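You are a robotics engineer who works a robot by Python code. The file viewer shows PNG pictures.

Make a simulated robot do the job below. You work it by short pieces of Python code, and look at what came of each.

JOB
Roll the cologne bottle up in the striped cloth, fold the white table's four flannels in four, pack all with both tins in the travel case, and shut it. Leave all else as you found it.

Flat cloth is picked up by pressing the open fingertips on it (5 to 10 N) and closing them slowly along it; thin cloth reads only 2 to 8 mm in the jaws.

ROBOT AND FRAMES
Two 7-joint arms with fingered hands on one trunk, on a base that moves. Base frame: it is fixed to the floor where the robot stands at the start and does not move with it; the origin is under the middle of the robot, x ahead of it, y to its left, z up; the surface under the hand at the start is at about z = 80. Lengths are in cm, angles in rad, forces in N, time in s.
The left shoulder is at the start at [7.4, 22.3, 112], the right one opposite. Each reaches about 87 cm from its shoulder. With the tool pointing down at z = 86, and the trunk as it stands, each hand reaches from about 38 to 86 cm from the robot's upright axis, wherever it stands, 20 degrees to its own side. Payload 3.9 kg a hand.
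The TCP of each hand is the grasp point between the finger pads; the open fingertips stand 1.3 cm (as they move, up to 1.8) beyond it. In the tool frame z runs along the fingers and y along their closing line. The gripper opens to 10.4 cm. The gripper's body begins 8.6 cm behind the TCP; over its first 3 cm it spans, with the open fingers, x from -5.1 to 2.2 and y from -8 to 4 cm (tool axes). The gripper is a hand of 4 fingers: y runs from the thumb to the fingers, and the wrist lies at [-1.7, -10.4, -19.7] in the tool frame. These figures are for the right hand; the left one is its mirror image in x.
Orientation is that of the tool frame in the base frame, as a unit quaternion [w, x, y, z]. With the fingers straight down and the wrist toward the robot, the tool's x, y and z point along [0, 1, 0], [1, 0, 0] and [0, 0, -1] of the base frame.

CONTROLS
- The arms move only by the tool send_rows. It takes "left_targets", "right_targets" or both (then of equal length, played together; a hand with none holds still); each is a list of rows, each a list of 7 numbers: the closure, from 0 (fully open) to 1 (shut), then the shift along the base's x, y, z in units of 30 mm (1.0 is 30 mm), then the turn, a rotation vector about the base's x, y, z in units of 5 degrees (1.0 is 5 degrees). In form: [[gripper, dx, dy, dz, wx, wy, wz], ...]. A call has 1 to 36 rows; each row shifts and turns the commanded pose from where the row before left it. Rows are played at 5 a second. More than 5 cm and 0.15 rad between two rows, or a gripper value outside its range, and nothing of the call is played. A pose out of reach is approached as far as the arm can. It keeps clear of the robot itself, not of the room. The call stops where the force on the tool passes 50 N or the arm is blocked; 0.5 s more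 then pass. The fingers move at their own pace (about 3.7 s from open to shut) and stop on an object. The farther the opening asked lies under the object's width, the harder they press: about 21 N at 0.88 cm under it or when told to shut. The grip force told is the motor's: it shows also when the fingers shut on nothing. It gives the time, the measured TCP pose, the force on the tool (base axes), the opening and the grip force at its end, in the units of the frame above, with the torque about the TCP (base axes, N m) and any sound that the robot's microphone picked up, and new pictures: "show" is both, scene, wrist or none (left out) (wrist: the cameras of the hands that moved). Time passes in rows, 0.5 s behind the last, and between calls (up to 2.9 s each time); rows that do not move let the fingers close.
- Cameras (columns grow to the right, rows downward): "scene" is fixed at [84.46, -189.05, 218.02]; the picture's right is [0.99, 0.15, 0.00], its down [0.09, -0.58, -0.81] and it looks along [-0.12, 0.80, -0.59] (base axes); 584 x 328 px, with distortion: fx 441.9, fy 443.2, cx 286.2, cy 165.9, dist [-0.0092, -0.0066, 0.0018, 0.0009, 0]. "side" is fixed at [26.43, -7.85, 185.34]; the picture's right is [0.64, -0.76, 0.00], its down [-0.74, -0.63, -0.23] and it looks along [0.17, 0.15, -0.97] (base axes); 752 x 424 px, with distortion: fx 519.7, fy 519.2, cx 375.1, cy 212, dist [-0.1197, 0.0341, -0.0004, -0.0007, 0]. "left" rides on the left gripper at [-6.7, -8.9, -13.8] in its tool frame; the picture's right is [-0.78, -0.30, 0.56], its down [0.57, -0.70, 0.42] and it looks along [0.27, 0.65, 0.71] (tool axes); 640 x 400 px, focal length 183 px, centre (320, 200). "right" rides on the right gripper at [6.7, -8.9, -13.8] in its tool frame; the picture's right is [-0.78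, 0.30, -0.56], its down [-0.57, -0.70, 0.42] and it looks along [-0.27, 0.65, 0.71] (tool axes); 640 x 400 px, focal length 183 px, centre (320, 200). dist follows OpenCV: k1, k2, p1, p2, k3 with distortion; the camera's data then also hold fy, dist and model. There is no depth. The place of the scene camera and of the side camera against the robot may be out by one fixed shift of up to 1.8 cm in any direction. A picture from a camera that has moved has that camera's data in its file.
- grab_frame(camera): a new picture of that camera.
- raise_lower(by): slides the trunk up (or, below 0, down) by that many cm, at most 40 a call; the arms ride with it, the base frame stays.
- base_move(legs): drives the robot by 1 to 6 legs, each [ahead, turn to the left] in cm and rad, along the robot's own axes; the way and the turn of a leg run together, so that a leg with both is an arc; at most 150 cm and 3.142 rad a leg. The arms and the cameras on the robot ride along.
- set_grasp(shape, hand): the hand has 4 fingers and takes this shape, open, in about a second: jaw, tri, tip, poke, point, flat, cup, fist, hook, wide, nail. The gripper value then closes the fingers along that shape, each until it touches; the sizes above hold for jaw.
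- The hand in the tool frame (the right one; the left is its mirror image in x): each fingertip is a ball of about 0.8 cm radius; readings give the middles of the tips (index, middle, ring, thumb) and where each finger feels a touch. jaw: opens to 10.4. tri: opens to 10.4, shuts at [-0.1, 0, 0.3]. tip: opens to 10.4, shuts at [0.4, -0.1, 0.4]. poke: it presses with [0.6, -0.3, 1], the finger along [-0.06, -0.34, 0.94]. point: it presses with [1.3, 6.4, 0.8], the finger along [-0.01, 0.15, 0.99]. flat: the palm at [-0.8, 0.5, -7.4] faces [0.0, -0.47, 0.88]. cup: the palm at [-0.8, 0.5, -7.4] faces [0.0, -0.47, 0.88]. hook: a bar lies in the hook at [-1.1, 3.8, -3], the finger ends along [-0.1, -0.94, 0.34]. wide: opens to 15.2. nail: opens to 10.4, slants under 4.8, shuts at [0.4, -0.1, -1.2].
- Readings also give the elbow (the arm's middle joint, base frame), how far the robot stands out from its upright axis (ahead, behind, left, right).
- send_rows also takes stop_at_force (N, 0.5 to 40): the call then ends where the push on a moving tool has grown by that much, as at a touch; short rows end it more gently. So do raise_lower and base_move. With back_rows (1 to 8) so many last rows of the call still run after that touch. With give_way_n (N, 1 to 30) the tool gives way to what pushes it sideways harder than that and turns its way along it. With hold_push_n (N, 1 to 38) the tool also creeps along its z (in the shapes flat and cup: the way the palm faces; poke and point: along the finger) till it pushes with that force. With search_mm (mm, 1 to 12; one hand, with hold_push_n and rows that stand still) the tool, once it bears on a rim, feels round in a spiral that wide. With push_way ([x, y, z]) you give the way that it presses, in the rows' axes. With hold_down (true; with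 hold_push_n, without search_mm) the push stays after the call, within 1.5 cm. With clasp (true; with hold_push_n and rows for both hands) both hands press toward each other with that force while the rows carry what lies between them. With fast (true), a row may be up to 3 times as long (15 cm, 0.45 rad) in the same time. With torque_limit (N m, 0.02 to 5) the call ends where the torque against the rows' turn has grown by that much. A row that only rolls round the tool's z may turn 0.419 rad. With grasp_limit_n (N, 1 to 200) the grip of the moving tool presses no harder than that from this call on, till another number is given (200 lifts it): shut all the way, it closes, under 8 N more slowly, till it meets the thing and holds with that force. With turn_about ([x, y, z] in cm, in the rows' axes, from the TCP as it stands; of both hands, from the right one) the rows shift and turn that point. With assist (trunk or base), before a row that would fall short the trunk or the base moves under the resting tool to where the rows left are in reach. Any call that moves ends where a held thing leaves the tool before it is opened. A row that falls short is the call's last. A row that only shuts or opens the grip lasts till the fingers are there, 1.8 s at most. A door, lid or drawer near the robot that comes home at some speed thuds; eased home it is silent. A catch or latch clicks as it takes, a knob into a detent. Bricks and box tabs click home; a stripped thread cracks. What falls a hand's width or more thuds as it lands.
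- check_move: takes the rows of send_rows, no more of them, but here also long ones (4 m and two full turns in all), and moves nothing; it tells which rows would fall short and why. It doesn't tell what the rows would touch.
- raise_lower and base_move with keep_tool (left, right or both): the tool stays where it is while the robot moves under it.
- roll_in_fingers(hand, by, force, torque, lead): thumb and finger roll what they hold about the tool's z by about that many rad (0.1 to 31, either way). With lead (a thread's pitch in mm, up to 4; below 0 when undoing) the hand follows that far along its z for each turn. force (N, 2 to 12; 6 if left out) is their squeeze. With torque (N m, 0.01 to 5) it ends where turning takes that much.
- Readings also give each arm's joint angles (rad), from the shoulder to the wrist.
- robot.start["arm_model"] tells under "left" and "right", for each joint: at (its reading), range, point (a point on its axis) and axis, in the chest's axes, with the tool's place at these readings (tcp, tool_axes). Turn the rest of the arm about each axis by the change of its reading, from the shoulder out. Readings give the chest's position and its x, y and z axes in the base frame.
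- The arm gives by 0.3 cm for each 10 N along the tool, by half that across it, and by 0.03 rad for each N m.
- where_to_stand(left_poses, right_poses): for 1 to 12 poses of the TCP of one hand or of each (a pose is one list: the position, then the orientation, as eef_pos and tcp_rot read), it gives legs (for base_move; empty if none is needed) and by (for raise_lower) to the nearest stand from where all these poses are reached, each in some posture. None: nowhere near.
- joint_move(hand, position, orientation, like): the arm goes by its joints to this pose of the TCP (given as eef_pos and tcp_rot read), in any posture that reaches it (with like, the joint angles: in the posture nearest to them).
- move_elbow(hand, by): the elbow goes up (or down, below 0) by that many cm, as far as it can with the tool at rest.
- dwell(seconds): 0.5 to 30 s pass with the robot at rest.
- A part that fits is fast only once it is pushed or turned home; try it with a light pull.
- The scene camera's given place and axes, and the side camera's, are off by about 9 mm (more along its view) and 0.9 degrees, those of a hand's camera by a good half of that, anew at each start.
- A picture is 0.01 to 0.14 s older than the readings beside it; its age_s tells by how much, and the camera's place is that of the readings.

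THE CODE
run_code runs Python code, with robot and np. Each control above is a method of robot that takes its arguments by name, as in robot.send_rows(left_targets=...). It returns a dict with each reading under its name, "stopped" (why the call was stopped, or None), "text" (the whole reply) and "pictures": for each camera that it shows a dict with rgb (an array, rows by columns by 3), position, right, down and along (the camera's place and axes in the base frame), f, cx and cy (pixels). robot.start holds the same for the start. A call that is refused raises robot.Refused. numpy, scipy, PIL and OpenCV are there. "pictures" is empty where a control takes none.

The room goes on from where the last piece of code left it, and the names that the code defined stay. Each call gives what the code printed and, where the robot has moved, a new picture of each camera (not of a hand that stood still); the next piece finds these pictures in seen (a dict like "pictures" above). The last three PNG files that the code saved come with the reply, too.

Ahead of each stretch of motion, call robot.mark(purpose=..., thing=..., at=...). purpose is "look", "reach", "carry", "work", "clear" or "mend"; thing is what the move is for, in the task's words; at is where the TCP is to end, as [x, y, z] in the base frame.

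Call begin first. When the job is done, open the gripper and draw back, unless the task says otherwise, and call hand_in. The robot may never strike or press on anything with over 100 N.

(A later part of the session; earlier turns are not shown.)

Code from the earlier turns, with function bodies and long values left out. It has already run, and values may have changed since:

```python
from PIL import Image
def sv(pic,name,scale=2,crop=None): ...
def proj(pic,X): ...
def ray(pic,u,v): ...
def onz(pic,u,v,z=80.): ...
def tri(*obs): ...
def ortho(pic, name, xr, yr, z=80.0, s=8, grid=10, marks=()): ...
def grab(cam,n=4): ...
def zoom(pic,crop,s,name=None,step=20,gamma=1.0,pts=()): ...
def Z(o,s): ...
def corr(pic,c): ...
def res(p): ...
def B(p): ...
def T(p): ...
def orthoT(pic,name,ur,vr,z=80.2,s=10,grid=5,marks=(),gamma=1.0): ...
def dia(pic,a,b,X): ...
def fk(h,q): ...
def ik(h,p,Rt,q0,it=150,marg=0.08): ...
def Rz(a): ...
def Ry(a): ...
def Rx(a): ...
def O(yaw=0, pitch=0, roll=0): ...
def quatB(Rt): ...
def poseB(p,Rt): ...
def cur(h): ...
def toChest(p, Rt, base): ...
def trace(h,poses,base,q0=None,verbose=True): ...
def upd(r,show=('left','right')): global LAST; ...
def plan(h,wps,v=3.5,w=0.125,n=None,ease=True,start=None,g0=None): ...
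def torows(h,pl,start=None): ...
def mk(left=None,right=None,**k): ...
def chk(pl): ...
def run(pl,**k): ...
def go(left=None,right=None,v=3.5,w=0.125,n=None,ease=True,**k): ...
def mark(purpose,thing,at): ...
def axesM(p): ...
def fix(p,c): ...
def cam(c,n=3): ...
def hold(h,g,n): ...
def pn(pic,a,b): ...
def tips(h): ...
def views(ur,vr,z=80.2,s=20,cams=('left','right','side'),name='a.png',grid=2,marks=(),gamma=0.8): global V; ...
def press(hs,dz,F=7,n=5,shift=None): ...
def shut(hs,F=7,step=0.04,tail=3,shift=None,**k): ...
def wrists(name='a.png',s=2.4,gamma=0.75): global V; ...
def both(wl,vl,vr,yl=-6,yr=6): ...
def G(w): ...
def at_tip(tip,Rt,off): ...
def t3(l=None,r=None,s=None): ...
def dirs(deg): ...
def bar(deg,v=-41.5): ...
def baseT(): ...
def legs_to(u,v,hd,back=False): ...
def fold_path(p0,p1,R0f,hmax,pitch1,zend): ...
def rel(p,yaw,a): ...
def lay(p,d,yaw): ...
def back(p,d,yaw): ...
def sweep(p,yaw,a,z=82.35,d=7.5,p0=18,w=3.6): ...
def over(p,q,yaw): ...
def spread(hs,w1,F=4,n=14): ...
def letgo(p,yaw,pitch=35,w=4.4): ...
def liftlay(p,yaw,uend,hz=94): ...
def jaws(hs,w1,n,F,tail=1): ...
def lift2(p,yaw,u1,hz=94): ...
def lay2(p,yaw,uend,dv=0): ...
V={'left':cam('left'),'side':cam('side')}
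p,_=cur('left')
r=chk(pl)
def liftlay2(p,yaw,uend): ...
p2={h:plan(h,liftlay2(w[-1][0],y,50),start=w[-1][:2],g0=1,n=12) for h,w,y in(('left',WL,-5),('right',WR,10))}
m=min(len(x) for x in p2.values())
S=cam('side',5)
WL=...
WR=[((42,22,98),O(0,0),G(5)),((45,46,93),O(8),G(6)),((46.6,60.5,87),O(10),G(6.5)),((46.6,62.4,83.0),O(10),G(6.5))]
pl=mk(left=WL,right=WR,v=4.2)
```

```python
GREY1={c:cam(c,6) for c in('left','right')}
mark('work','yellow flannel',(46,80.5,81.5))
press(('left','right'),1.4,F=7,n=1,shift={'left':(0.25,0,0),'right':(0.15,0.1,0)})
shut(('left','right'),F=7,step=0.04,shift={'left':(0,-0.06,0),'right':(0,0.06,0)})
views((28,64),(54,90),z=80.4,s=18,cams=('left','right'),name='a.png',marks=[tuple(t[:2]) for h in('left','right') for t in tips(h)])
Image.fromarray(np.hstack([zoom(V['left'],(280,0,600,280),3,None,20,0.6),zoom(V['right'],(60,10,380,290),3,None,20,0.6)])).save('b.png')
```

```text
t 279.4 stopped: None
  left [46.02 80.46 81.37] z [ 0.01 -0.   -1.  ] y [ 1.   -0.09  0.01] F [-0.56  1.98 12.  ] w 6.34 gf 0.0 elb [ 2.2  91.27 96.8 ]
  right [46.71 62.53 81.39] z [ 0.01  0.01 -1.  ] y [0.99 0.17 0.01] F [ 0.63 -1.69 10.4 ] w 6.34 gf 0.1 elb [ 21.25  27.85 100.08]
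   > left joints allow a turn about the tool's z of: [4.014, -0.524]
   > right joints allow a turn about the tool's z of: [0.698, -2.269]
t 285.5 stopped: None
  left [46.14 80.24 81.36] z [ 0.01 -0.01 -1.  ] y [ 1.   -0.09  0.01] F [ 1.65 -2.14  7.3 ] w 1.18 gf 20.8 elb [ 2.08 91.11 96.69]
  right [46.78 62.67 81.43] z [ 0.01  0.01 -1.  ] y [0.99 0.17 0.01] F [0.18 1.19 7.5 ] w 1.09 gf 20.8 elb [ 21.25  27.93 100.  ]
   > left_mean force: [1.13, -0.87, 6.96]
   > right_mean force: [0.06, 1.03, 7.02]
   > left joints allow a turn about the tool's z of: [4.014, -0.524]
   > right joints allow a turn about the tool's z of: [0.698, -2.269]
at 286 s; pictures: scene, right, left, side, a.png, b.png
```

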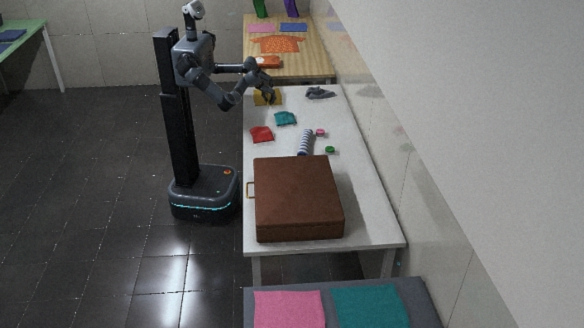

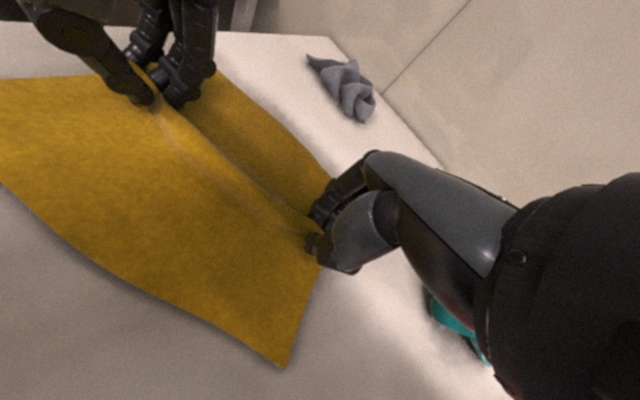

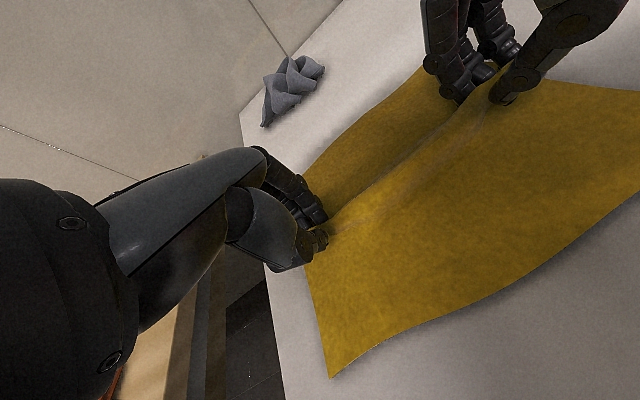

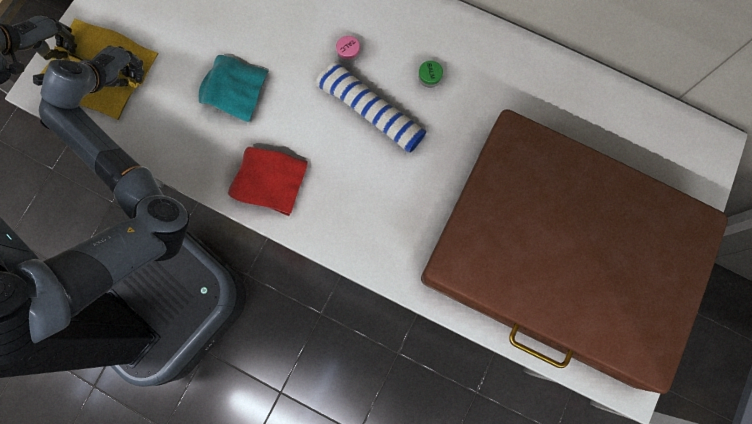

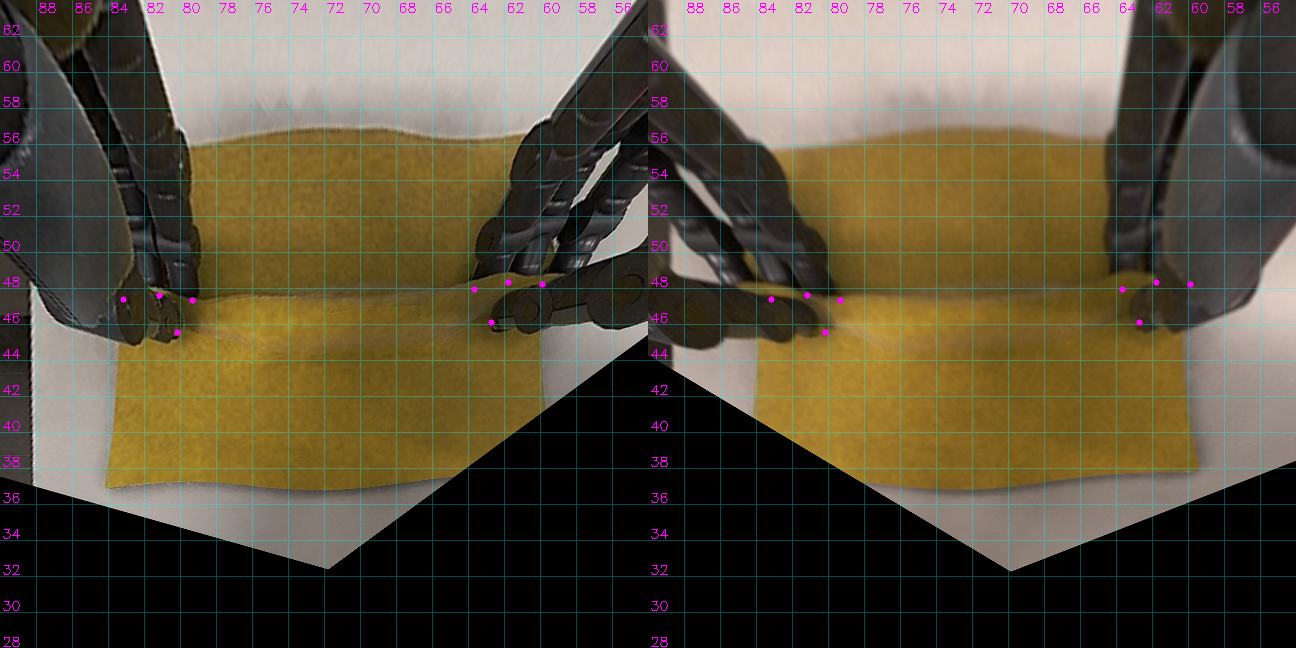

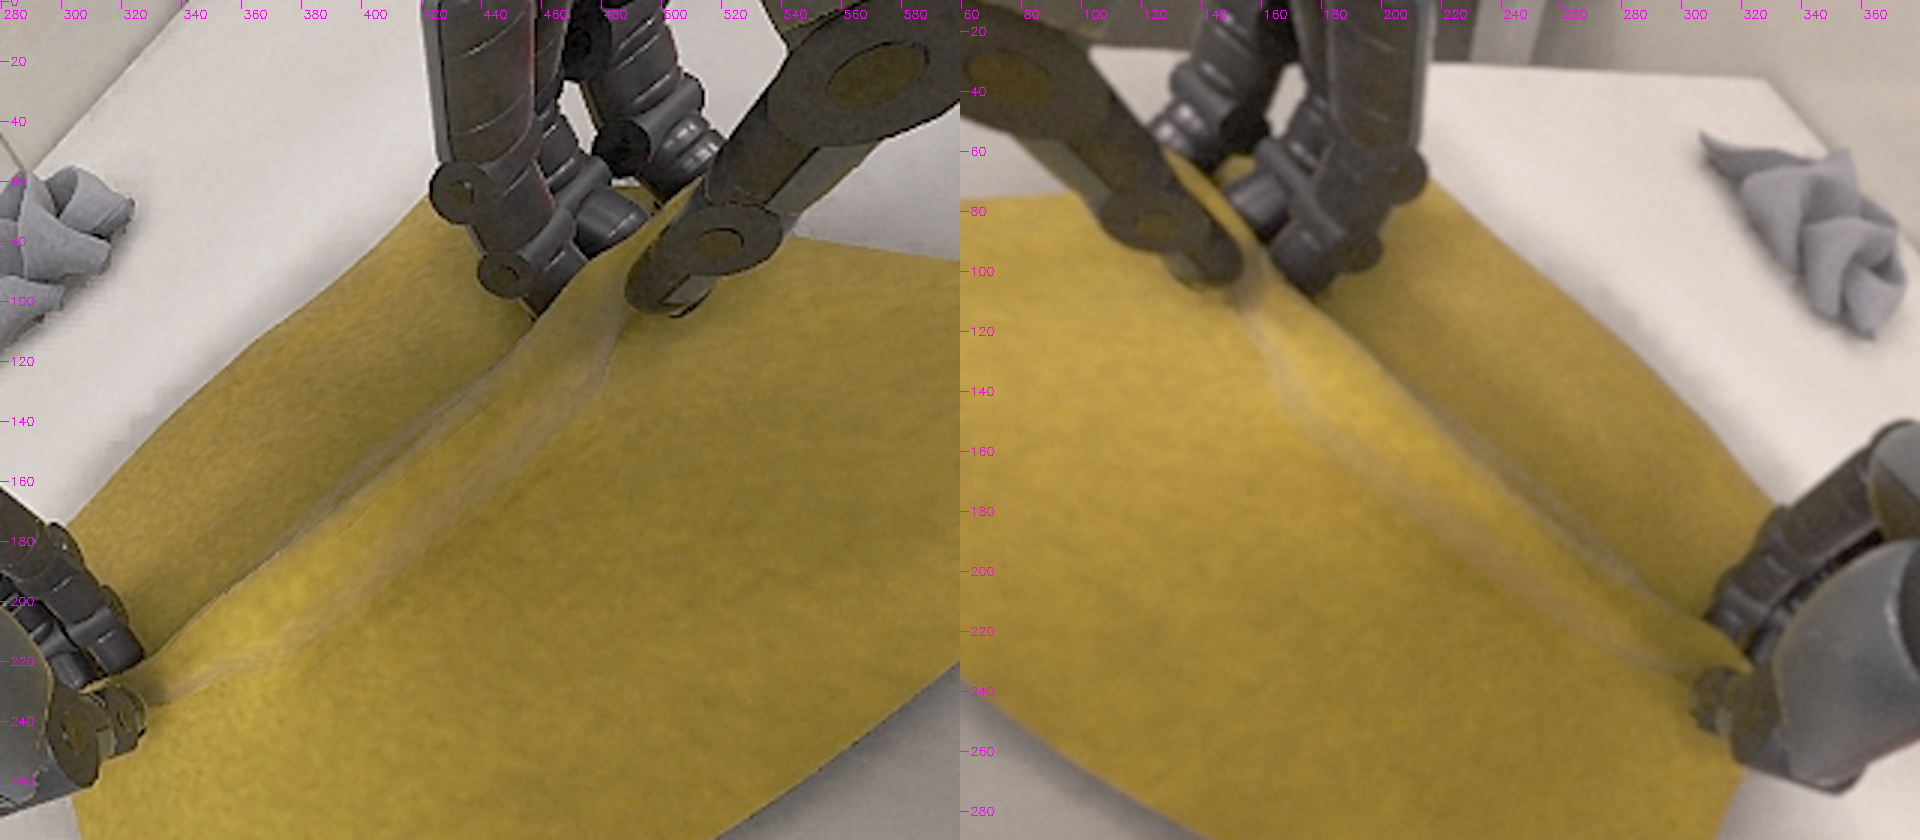

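```python
pL,_=cur('left');pR,_=cur('right')
def lift3(p,yaw,du,dv):
    return [(p+[0.3,0,5.3],O(yaw,1),1),(p+[du*0.3,dv*0.3,11.5],O(yaw,8),1),(p+[du,dv,12.2],O(yaw,22),1)]
pl=mk(left=lift3(pL,-6,14.4,-4.2),right=lift3(pR,8,13.8,-3.9),v=2.6)
r=chk(pl)
if 'every row' in r['text']:
    mark('work','yellow flannel',pl['left'][-1][0])
    run(pl)
    wrists('a.png');GREY2=dict(V)
    sc=cam('scene',5);S=cam('side',4)
    Image.fromarray(np.hstack([zoom(S,(30,0,210,140),5,None,20,0.6),zoom(sc,(260,60,340,110),14,None,20,0.6)])).save('c.png')
```

```text
12 rows: every row is in reach
left fingertips at the last pose, as now bent (base frame): [[42.5, 87.5, 93.3], [42.4, 89.4, 93.3], [41.7, 91.3, 93.4], [40.6, 88.0, 92.9]]
right fingertips at the last pose, as now bent (base frame): [[46.2, 72.3, 93.4], [47.0, 70.5, 93.4], [47.2, 68.6, 93.4], [44.7, 70.9, 92.8]]
t 288.5 stopped: None
  left [60.47 76.19 93.05] z [ 0.36 -0.03 -0.93] y [ 0.93 -0.1   0.36] F [-0.1   0.02 -0.1 ] w 0.77 gf 20.7 elb [13.11 89.6  94.69]
  right [60.53 58.57 93.16] z [ 0.36  0.04 -0.93] y [0.92 0.13 0.37] F [-0.39  0.09  0.1 ] w 1.02 gf 21.3 elb [ 24.41  26.13 104.21]
   > left joints allow a turn about the tool's z of: [4.014, -0.524]
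   > right joints allow a turn about the tool's z of: [0.873, -1.047]
at 290 s; pictures: scene, right, left, side, a.png
```

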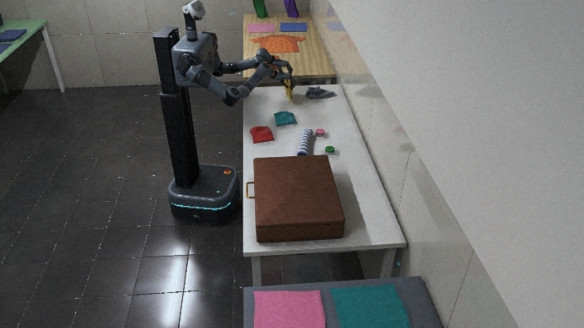

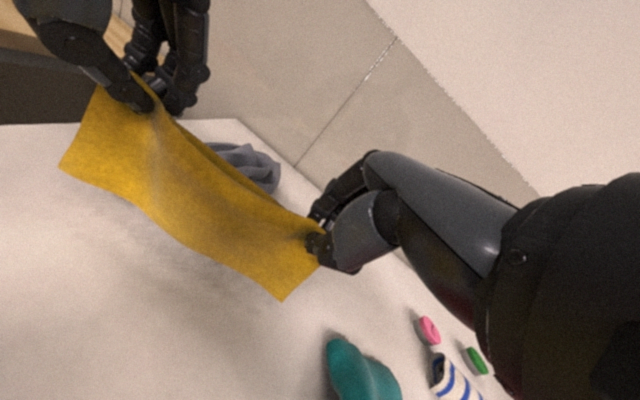

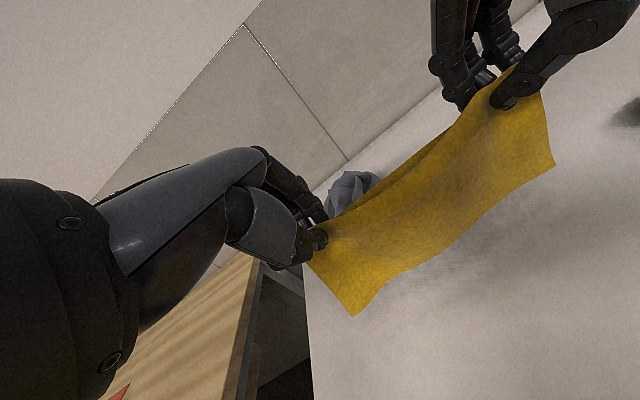

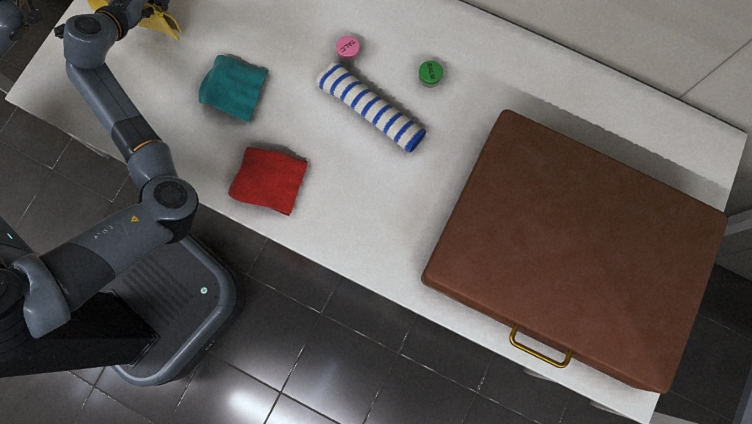

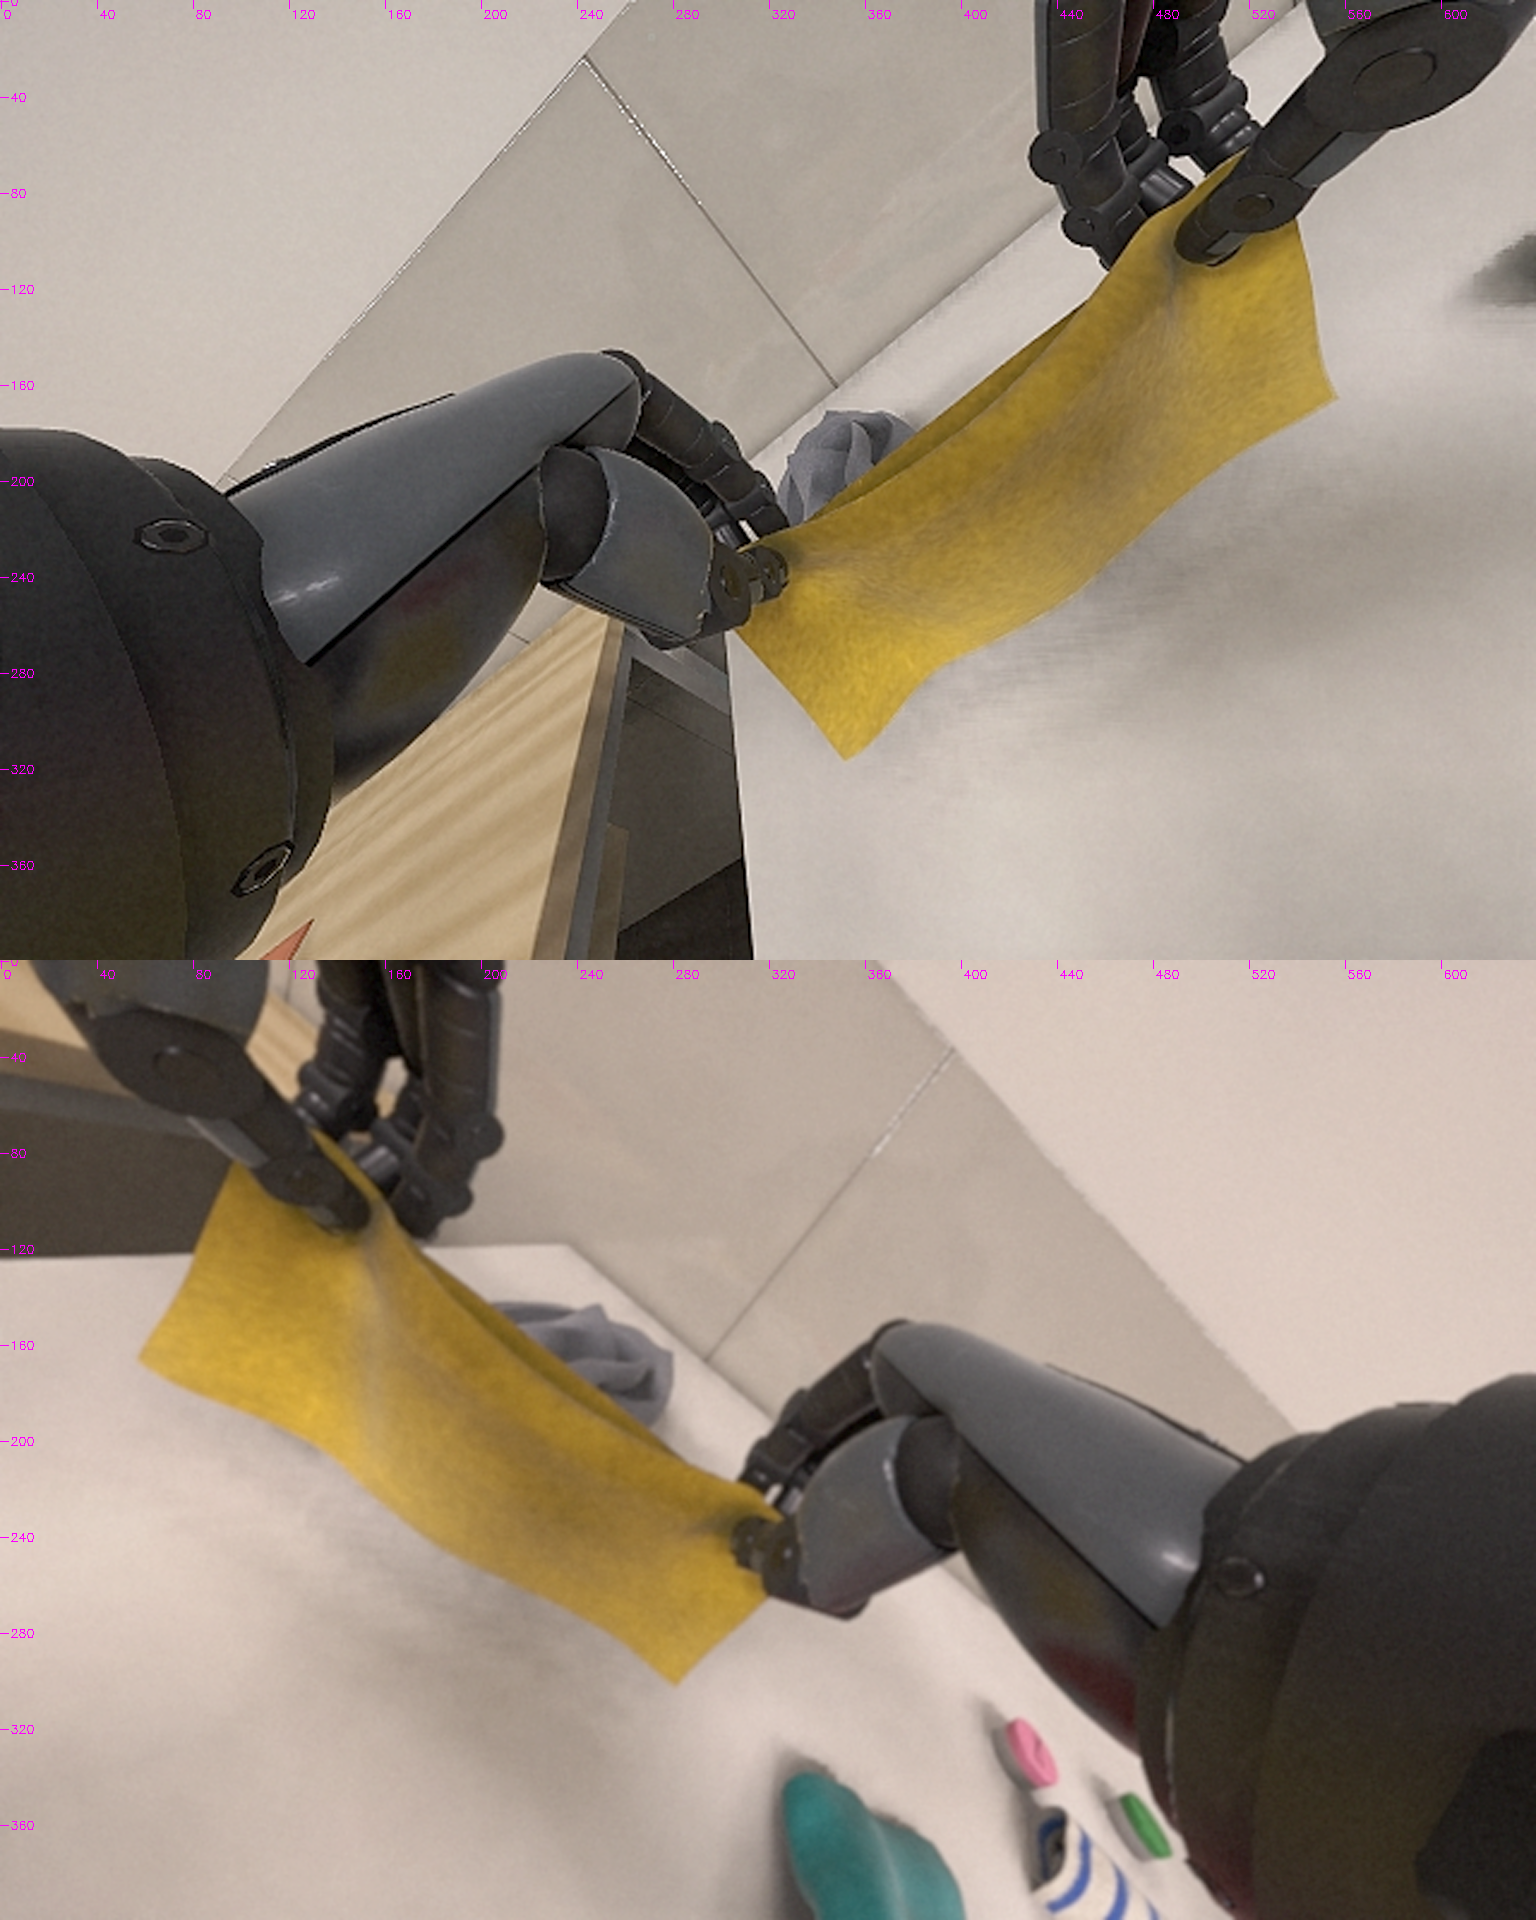

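```python
pL,_=cur('left');pR,_=cur('right')
pl=mk(left=lay2(pL,-6,48),right=lay2(pR,8,48),v=2.0)
r=chk(pl)
if 'every row' in r['text']:
    run(pl)
    pL,_=cur('left');pR,_=cur('right')
    pl=mk(left=letgo(pL,-6,w=4.6),right=letgo(pR,8,w=4.6),v=1.8)
    r=chk(pl)
    if 'every row' in r['text']:
        mark('clear','yellow flannel',pl['left'][-1][0])
        run(pl)
    wrists('a.png');GREY3=dict(V)
    S=cam('side',5)
    orthoT(S,'b.png',(36,64),(50,86),80.6,26,2,(),0.7)
```

```text
11 rows: every row is in reach
left fingertips at the last pose, as now bent (base frame): [[30.4, 84.7, 82.9], [30.1, 86.5, 82.9], [29.2, 88.3, 82.8], [28.6, 85.1, 82.2]]
right fingertips at the last pose, as now bent (base frame): [[34.0, 69.4, 82.9], [34.8, 67.6, 83.0], [34.8, 65.6, 83.0], [32.6, 68.0, 82.2]]
t 292.3 stopped: None
  left [47.87 76.18 82.59] z [ 0.57 -0.06 -0.82] y [ 0.82 -0.08  0.57] F [ 0.14  0.17 -0.3 ] w 0.74 gf 21.2 elb [-6.12 80.92 96.  ]
  right [47.98 58.62 82.5 ] z [ 0.56  0.08 -0.82] y [0.81 0.11 0.57] F [-0.22 -0.05  0.2 ] w 0.99 gf 21.5 elb [15.17 22.68 96.79]
   > left joints allow a turn about the tool's z of: [5.585, -0.175]
   > right joints allow a turn about the tool's z of: [0.873, -2.967]
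12 rows: every row is in reach
left fingertips at the last pose, as now bent (base frame): [[27.0, 84.2, 86.8], [26.8, 86.1, 86.8], [25.8, 87.9, 86.8], [25.2, 84.7, 86.3]]
right fingertips at the last pose, as now bent (base frame): [[30.8, 68.1, 86.8], [31.6, 66.4, 86.9], [31.6, 64.3, 86.9], [29.4, 66.7, 86.3]]
t 295.2 stopped: None
  left [44.41 76.58 86.53] z [ 0.46 -0.05 -0.89] y [ 0.88 -0.09  0.46] F [ 0.04  0.61 -0.1 ] w 4.54 gf 0.1 elb [-7.9  85.55 98.79]
  right [44.48 58.12 86.5 ] z [ 0.45  0.06 -0.89] y [0.88 0.13 0.46] F [-0.19 -0.37 -0.1 ] w 4.48 gf 0.1 elb [14.9  21.54 97.2 ]
   > left joints allow a turn about the tool's z of: [3.84, -0.175]
   > right joints allow a turn about the tool's z of: [0.873, -2.443]
at 295 s; pictures: scene, right, left, side, a.png, b.png
```

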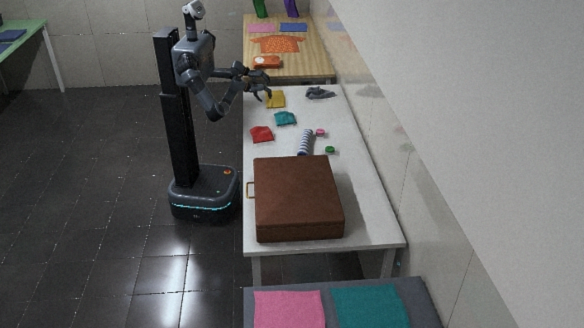

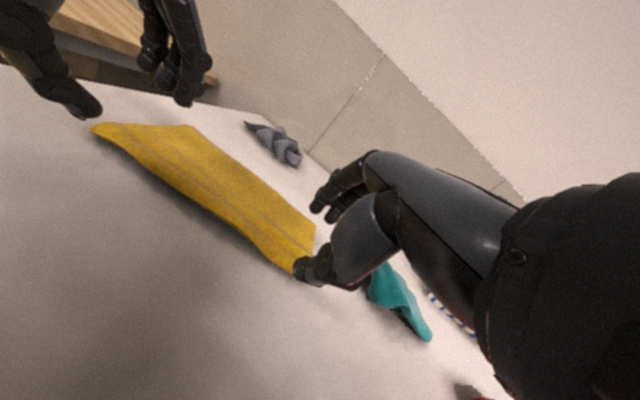

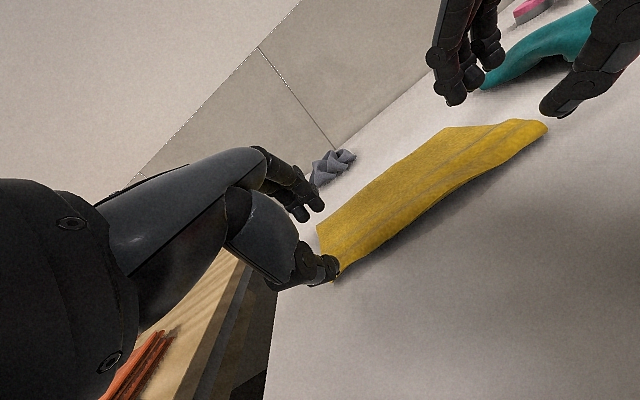

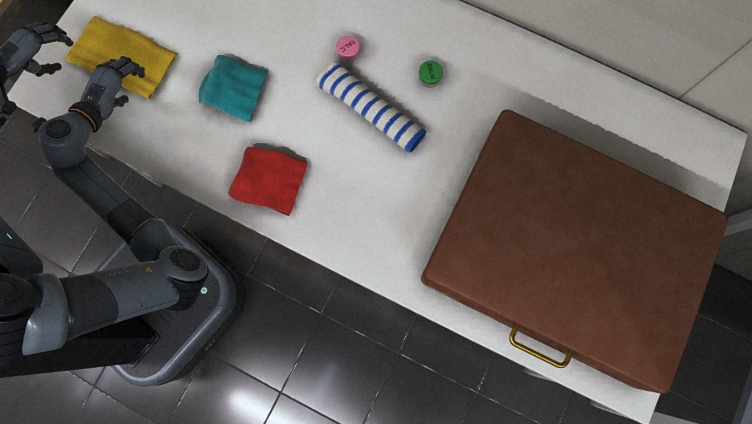

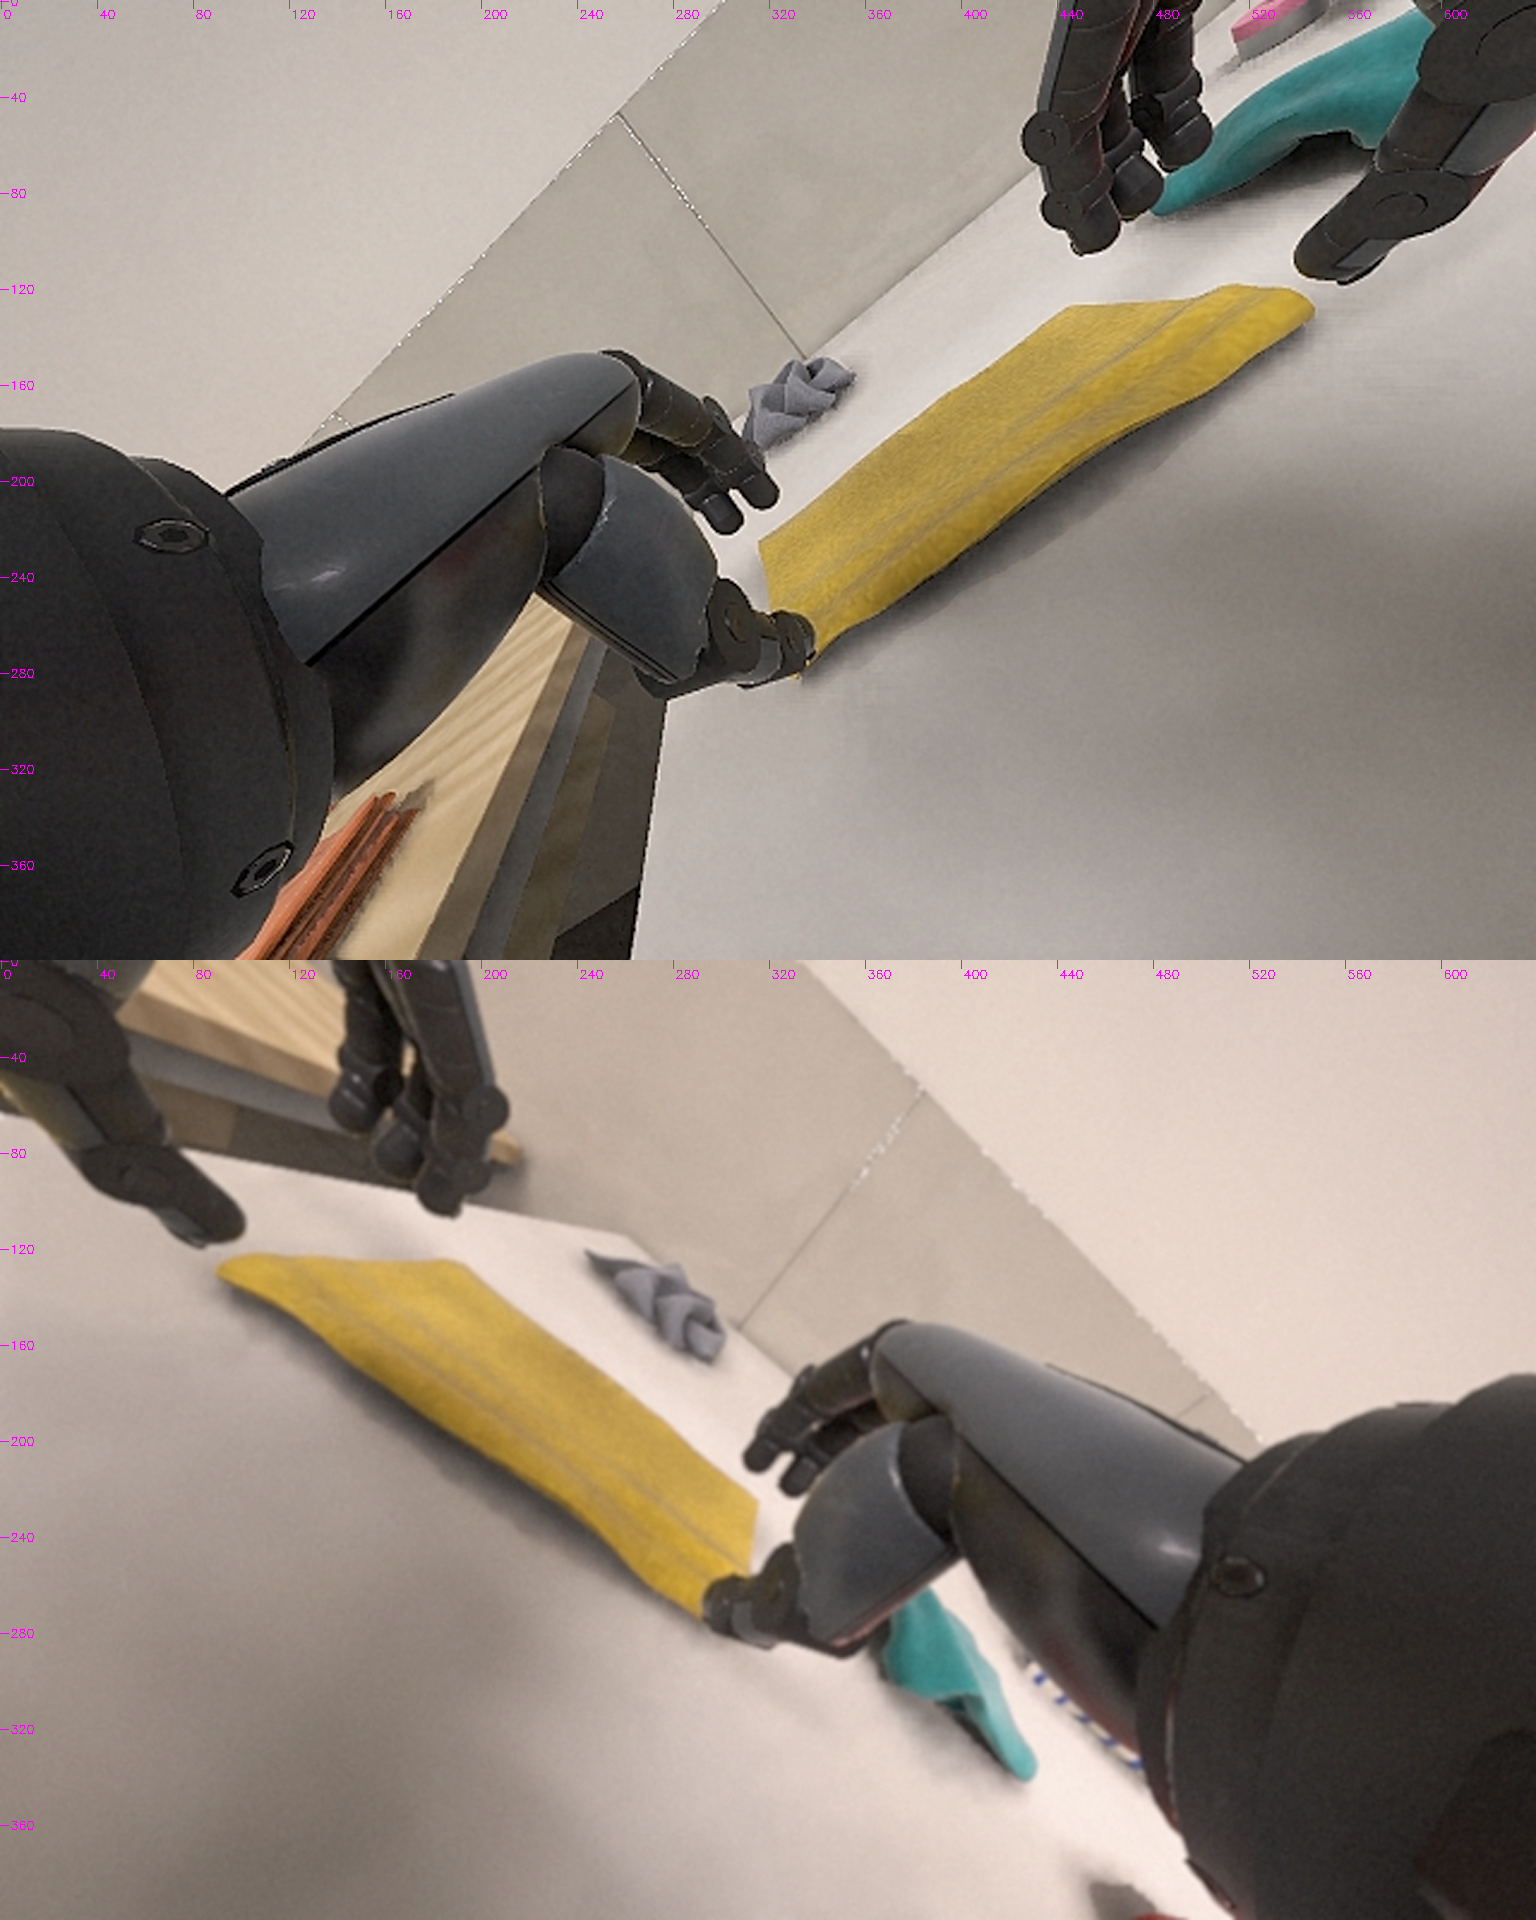

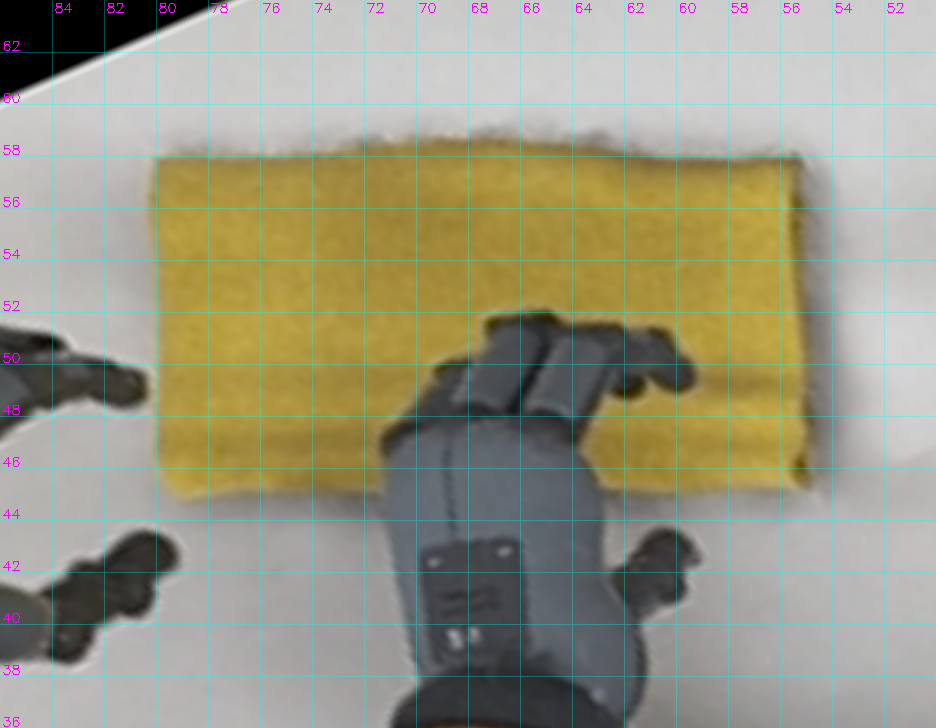

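```python
WL=[((47,75,88.5),O(-25,15),G(5.5)),((50.3,69,87),O(-70,2),G(7)),((50.9,67.3,84.8),O(-89),G(7.2)),((50.9,67.3,83.2),O(-90),G(7.2))]
WR=[((43,48,92),O(5,18),G(4.6)),((41,25,98),O(-2,8),G(4.6)),((41,7,101),O(-8,0),G(4.6))]
pl=mk(left=WL,right=WR,v=4.2)
r=chk(pl)
if 'every row' in r['text']:
    mark('reach','yellow flannel',pl['left'][-1][0])
    run(pl)
    views((38,64),(52,84),z=80.8,s=24,cams=('left','side'),name='a.png',marks=[tuple(t[:2]) for t in tips('left')])
```

```text
16 rows: every row is in reach
left fingertips at the last pose, as now bent (base frame): [[33.7, 74.2, 82.9], [35.7, 74.7, 82.8], [37.8, 75.1, 83.1], [33.2, 80.4, 83.0]]
right fingertips at the last pose, as now bent (base frame): [[41.2, 17.6, 100.6], [41.5, 15.5, 100.6], [41.7, 13.4, 101.0], [35.1, 16.0, 100.7]]
t 298.8 stopped: None
  left [50.97 67.34 83.13] z [ 0.  0. -1.] y [-0.01 -1.   -0.  ] F [0.21 0.46 0.3 ] w 6.85 gf 0.0 elb [ 24.57  98.3  108.9 ]
  right [ 41.04   7.   101.03] z [ 0.01  0.01 -1.  ] y [ 0.99 -0.14  0.  ] F [-0.27  0.17  0.4 ] w 4.48 gf 0.0 elb [ -3.96   4.14 113.  ]
   > left joints allow a turn about the tool's z of: [2.793, -2.967]
   > right joints allow a turn about the tool's z of: [2.269, -3.491]
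at 299 s; pictures: scene, right, left, side, a.png
```

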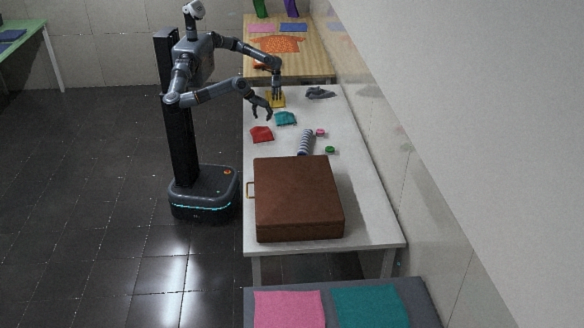

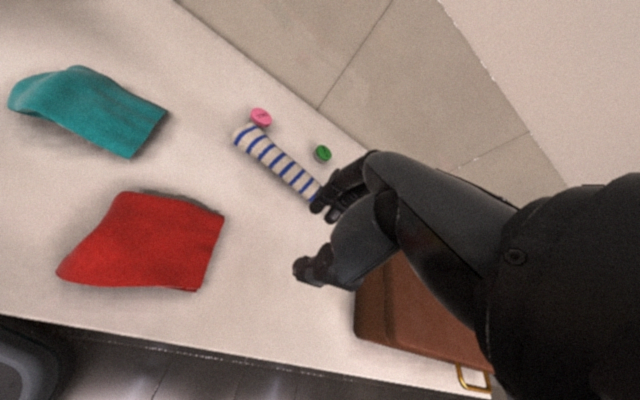

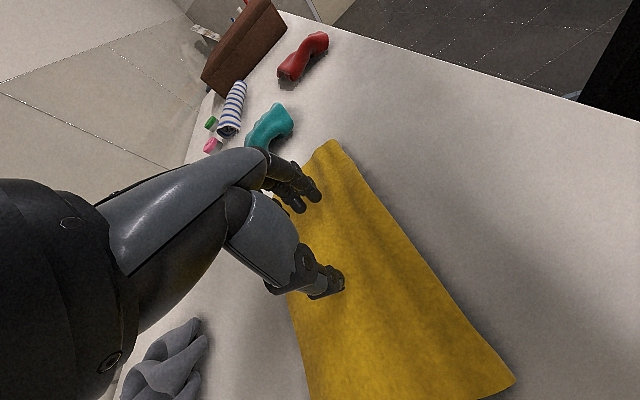

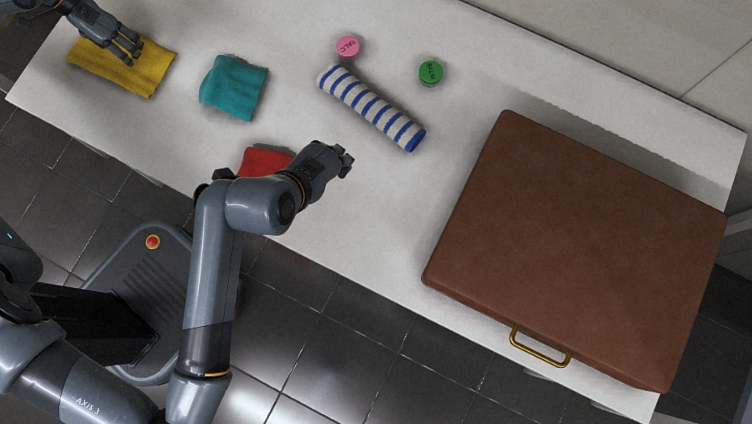

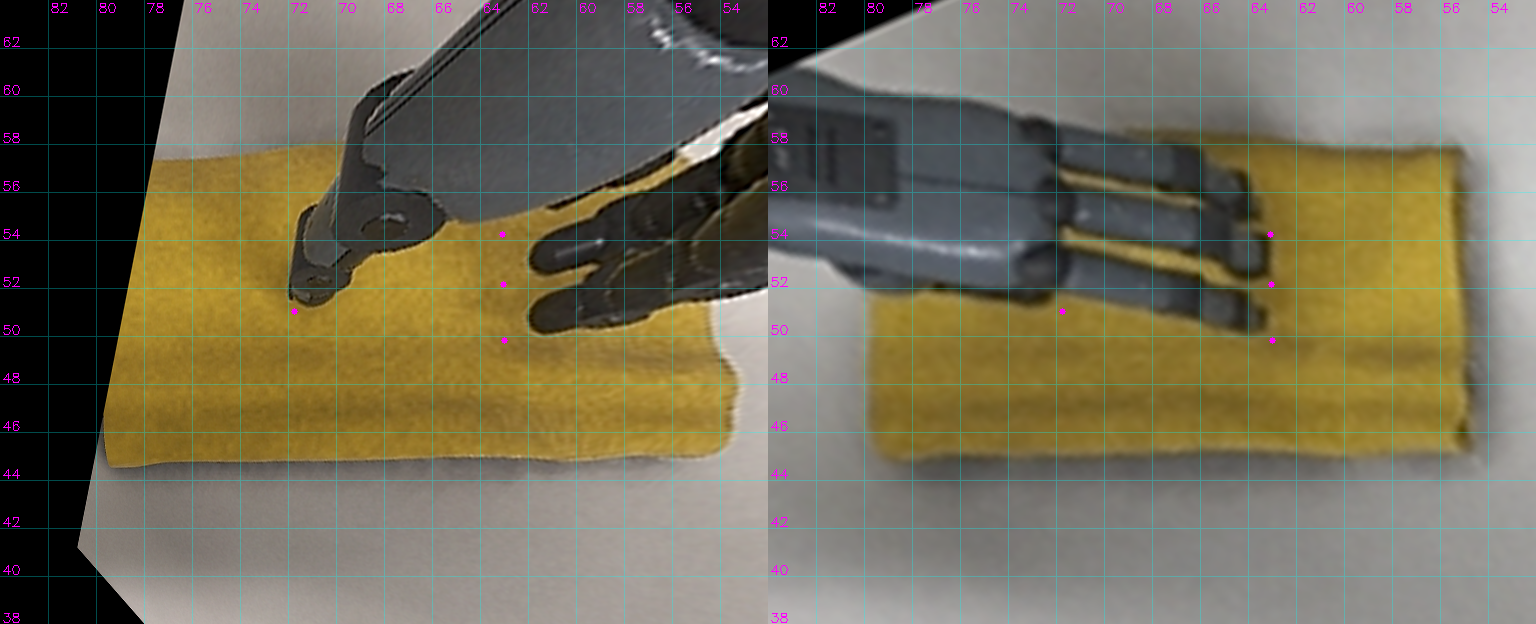

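```python
GREY4=dict(V)
mark('work','yellow flannel',(50.9,67.3,81.6))
press(('left',),1.35,F=7,n=1,shift={'left':(-0.1,0,0)})
shut(('left',),F=7,step=0.04,shift={'left':(0,0.06,0)})
V={'left':cam('left'),'side':cam('side')}
zoom(V['left'],(160,80,560,400),3,'a.png',40,0.6)
orthoT(V['side'],'b.png',(38,64),(52,84),80.8,24,2,(),0.7)
```

```text
t 299.9 stopped: None
  left [50.89 67.27 81.53] z [ 0.01 -0.01 -1.  ] y [-0.   -1.    0.01] F [-0.06  1.45 12.8 ] w 7.3 gf 0.0 elb [ 24.38  98.02 108.09]
   > left joints allow a turn about the tool's z of: [2.793, -2.967]
t 307.6 stopped: None
  left [50.88 67.22 81.53] z [ 0.01 -0.   -1.  ] y [-0. -1.  0.] F [-1.14 -0.04  8.4 ] w 1.15 gf 20.8 elb [ 24.44  97.88 108.1 ]
   > left_mean force: [0.01, 0.0, 6.85]
   > right_mean force: [-0.26, -0.07, 0.2]
   > left joints allow a turn about the tool's z of: [2.793, -2.967]
at 308 s; pictures: scene, left, side, a.png, b.png
```

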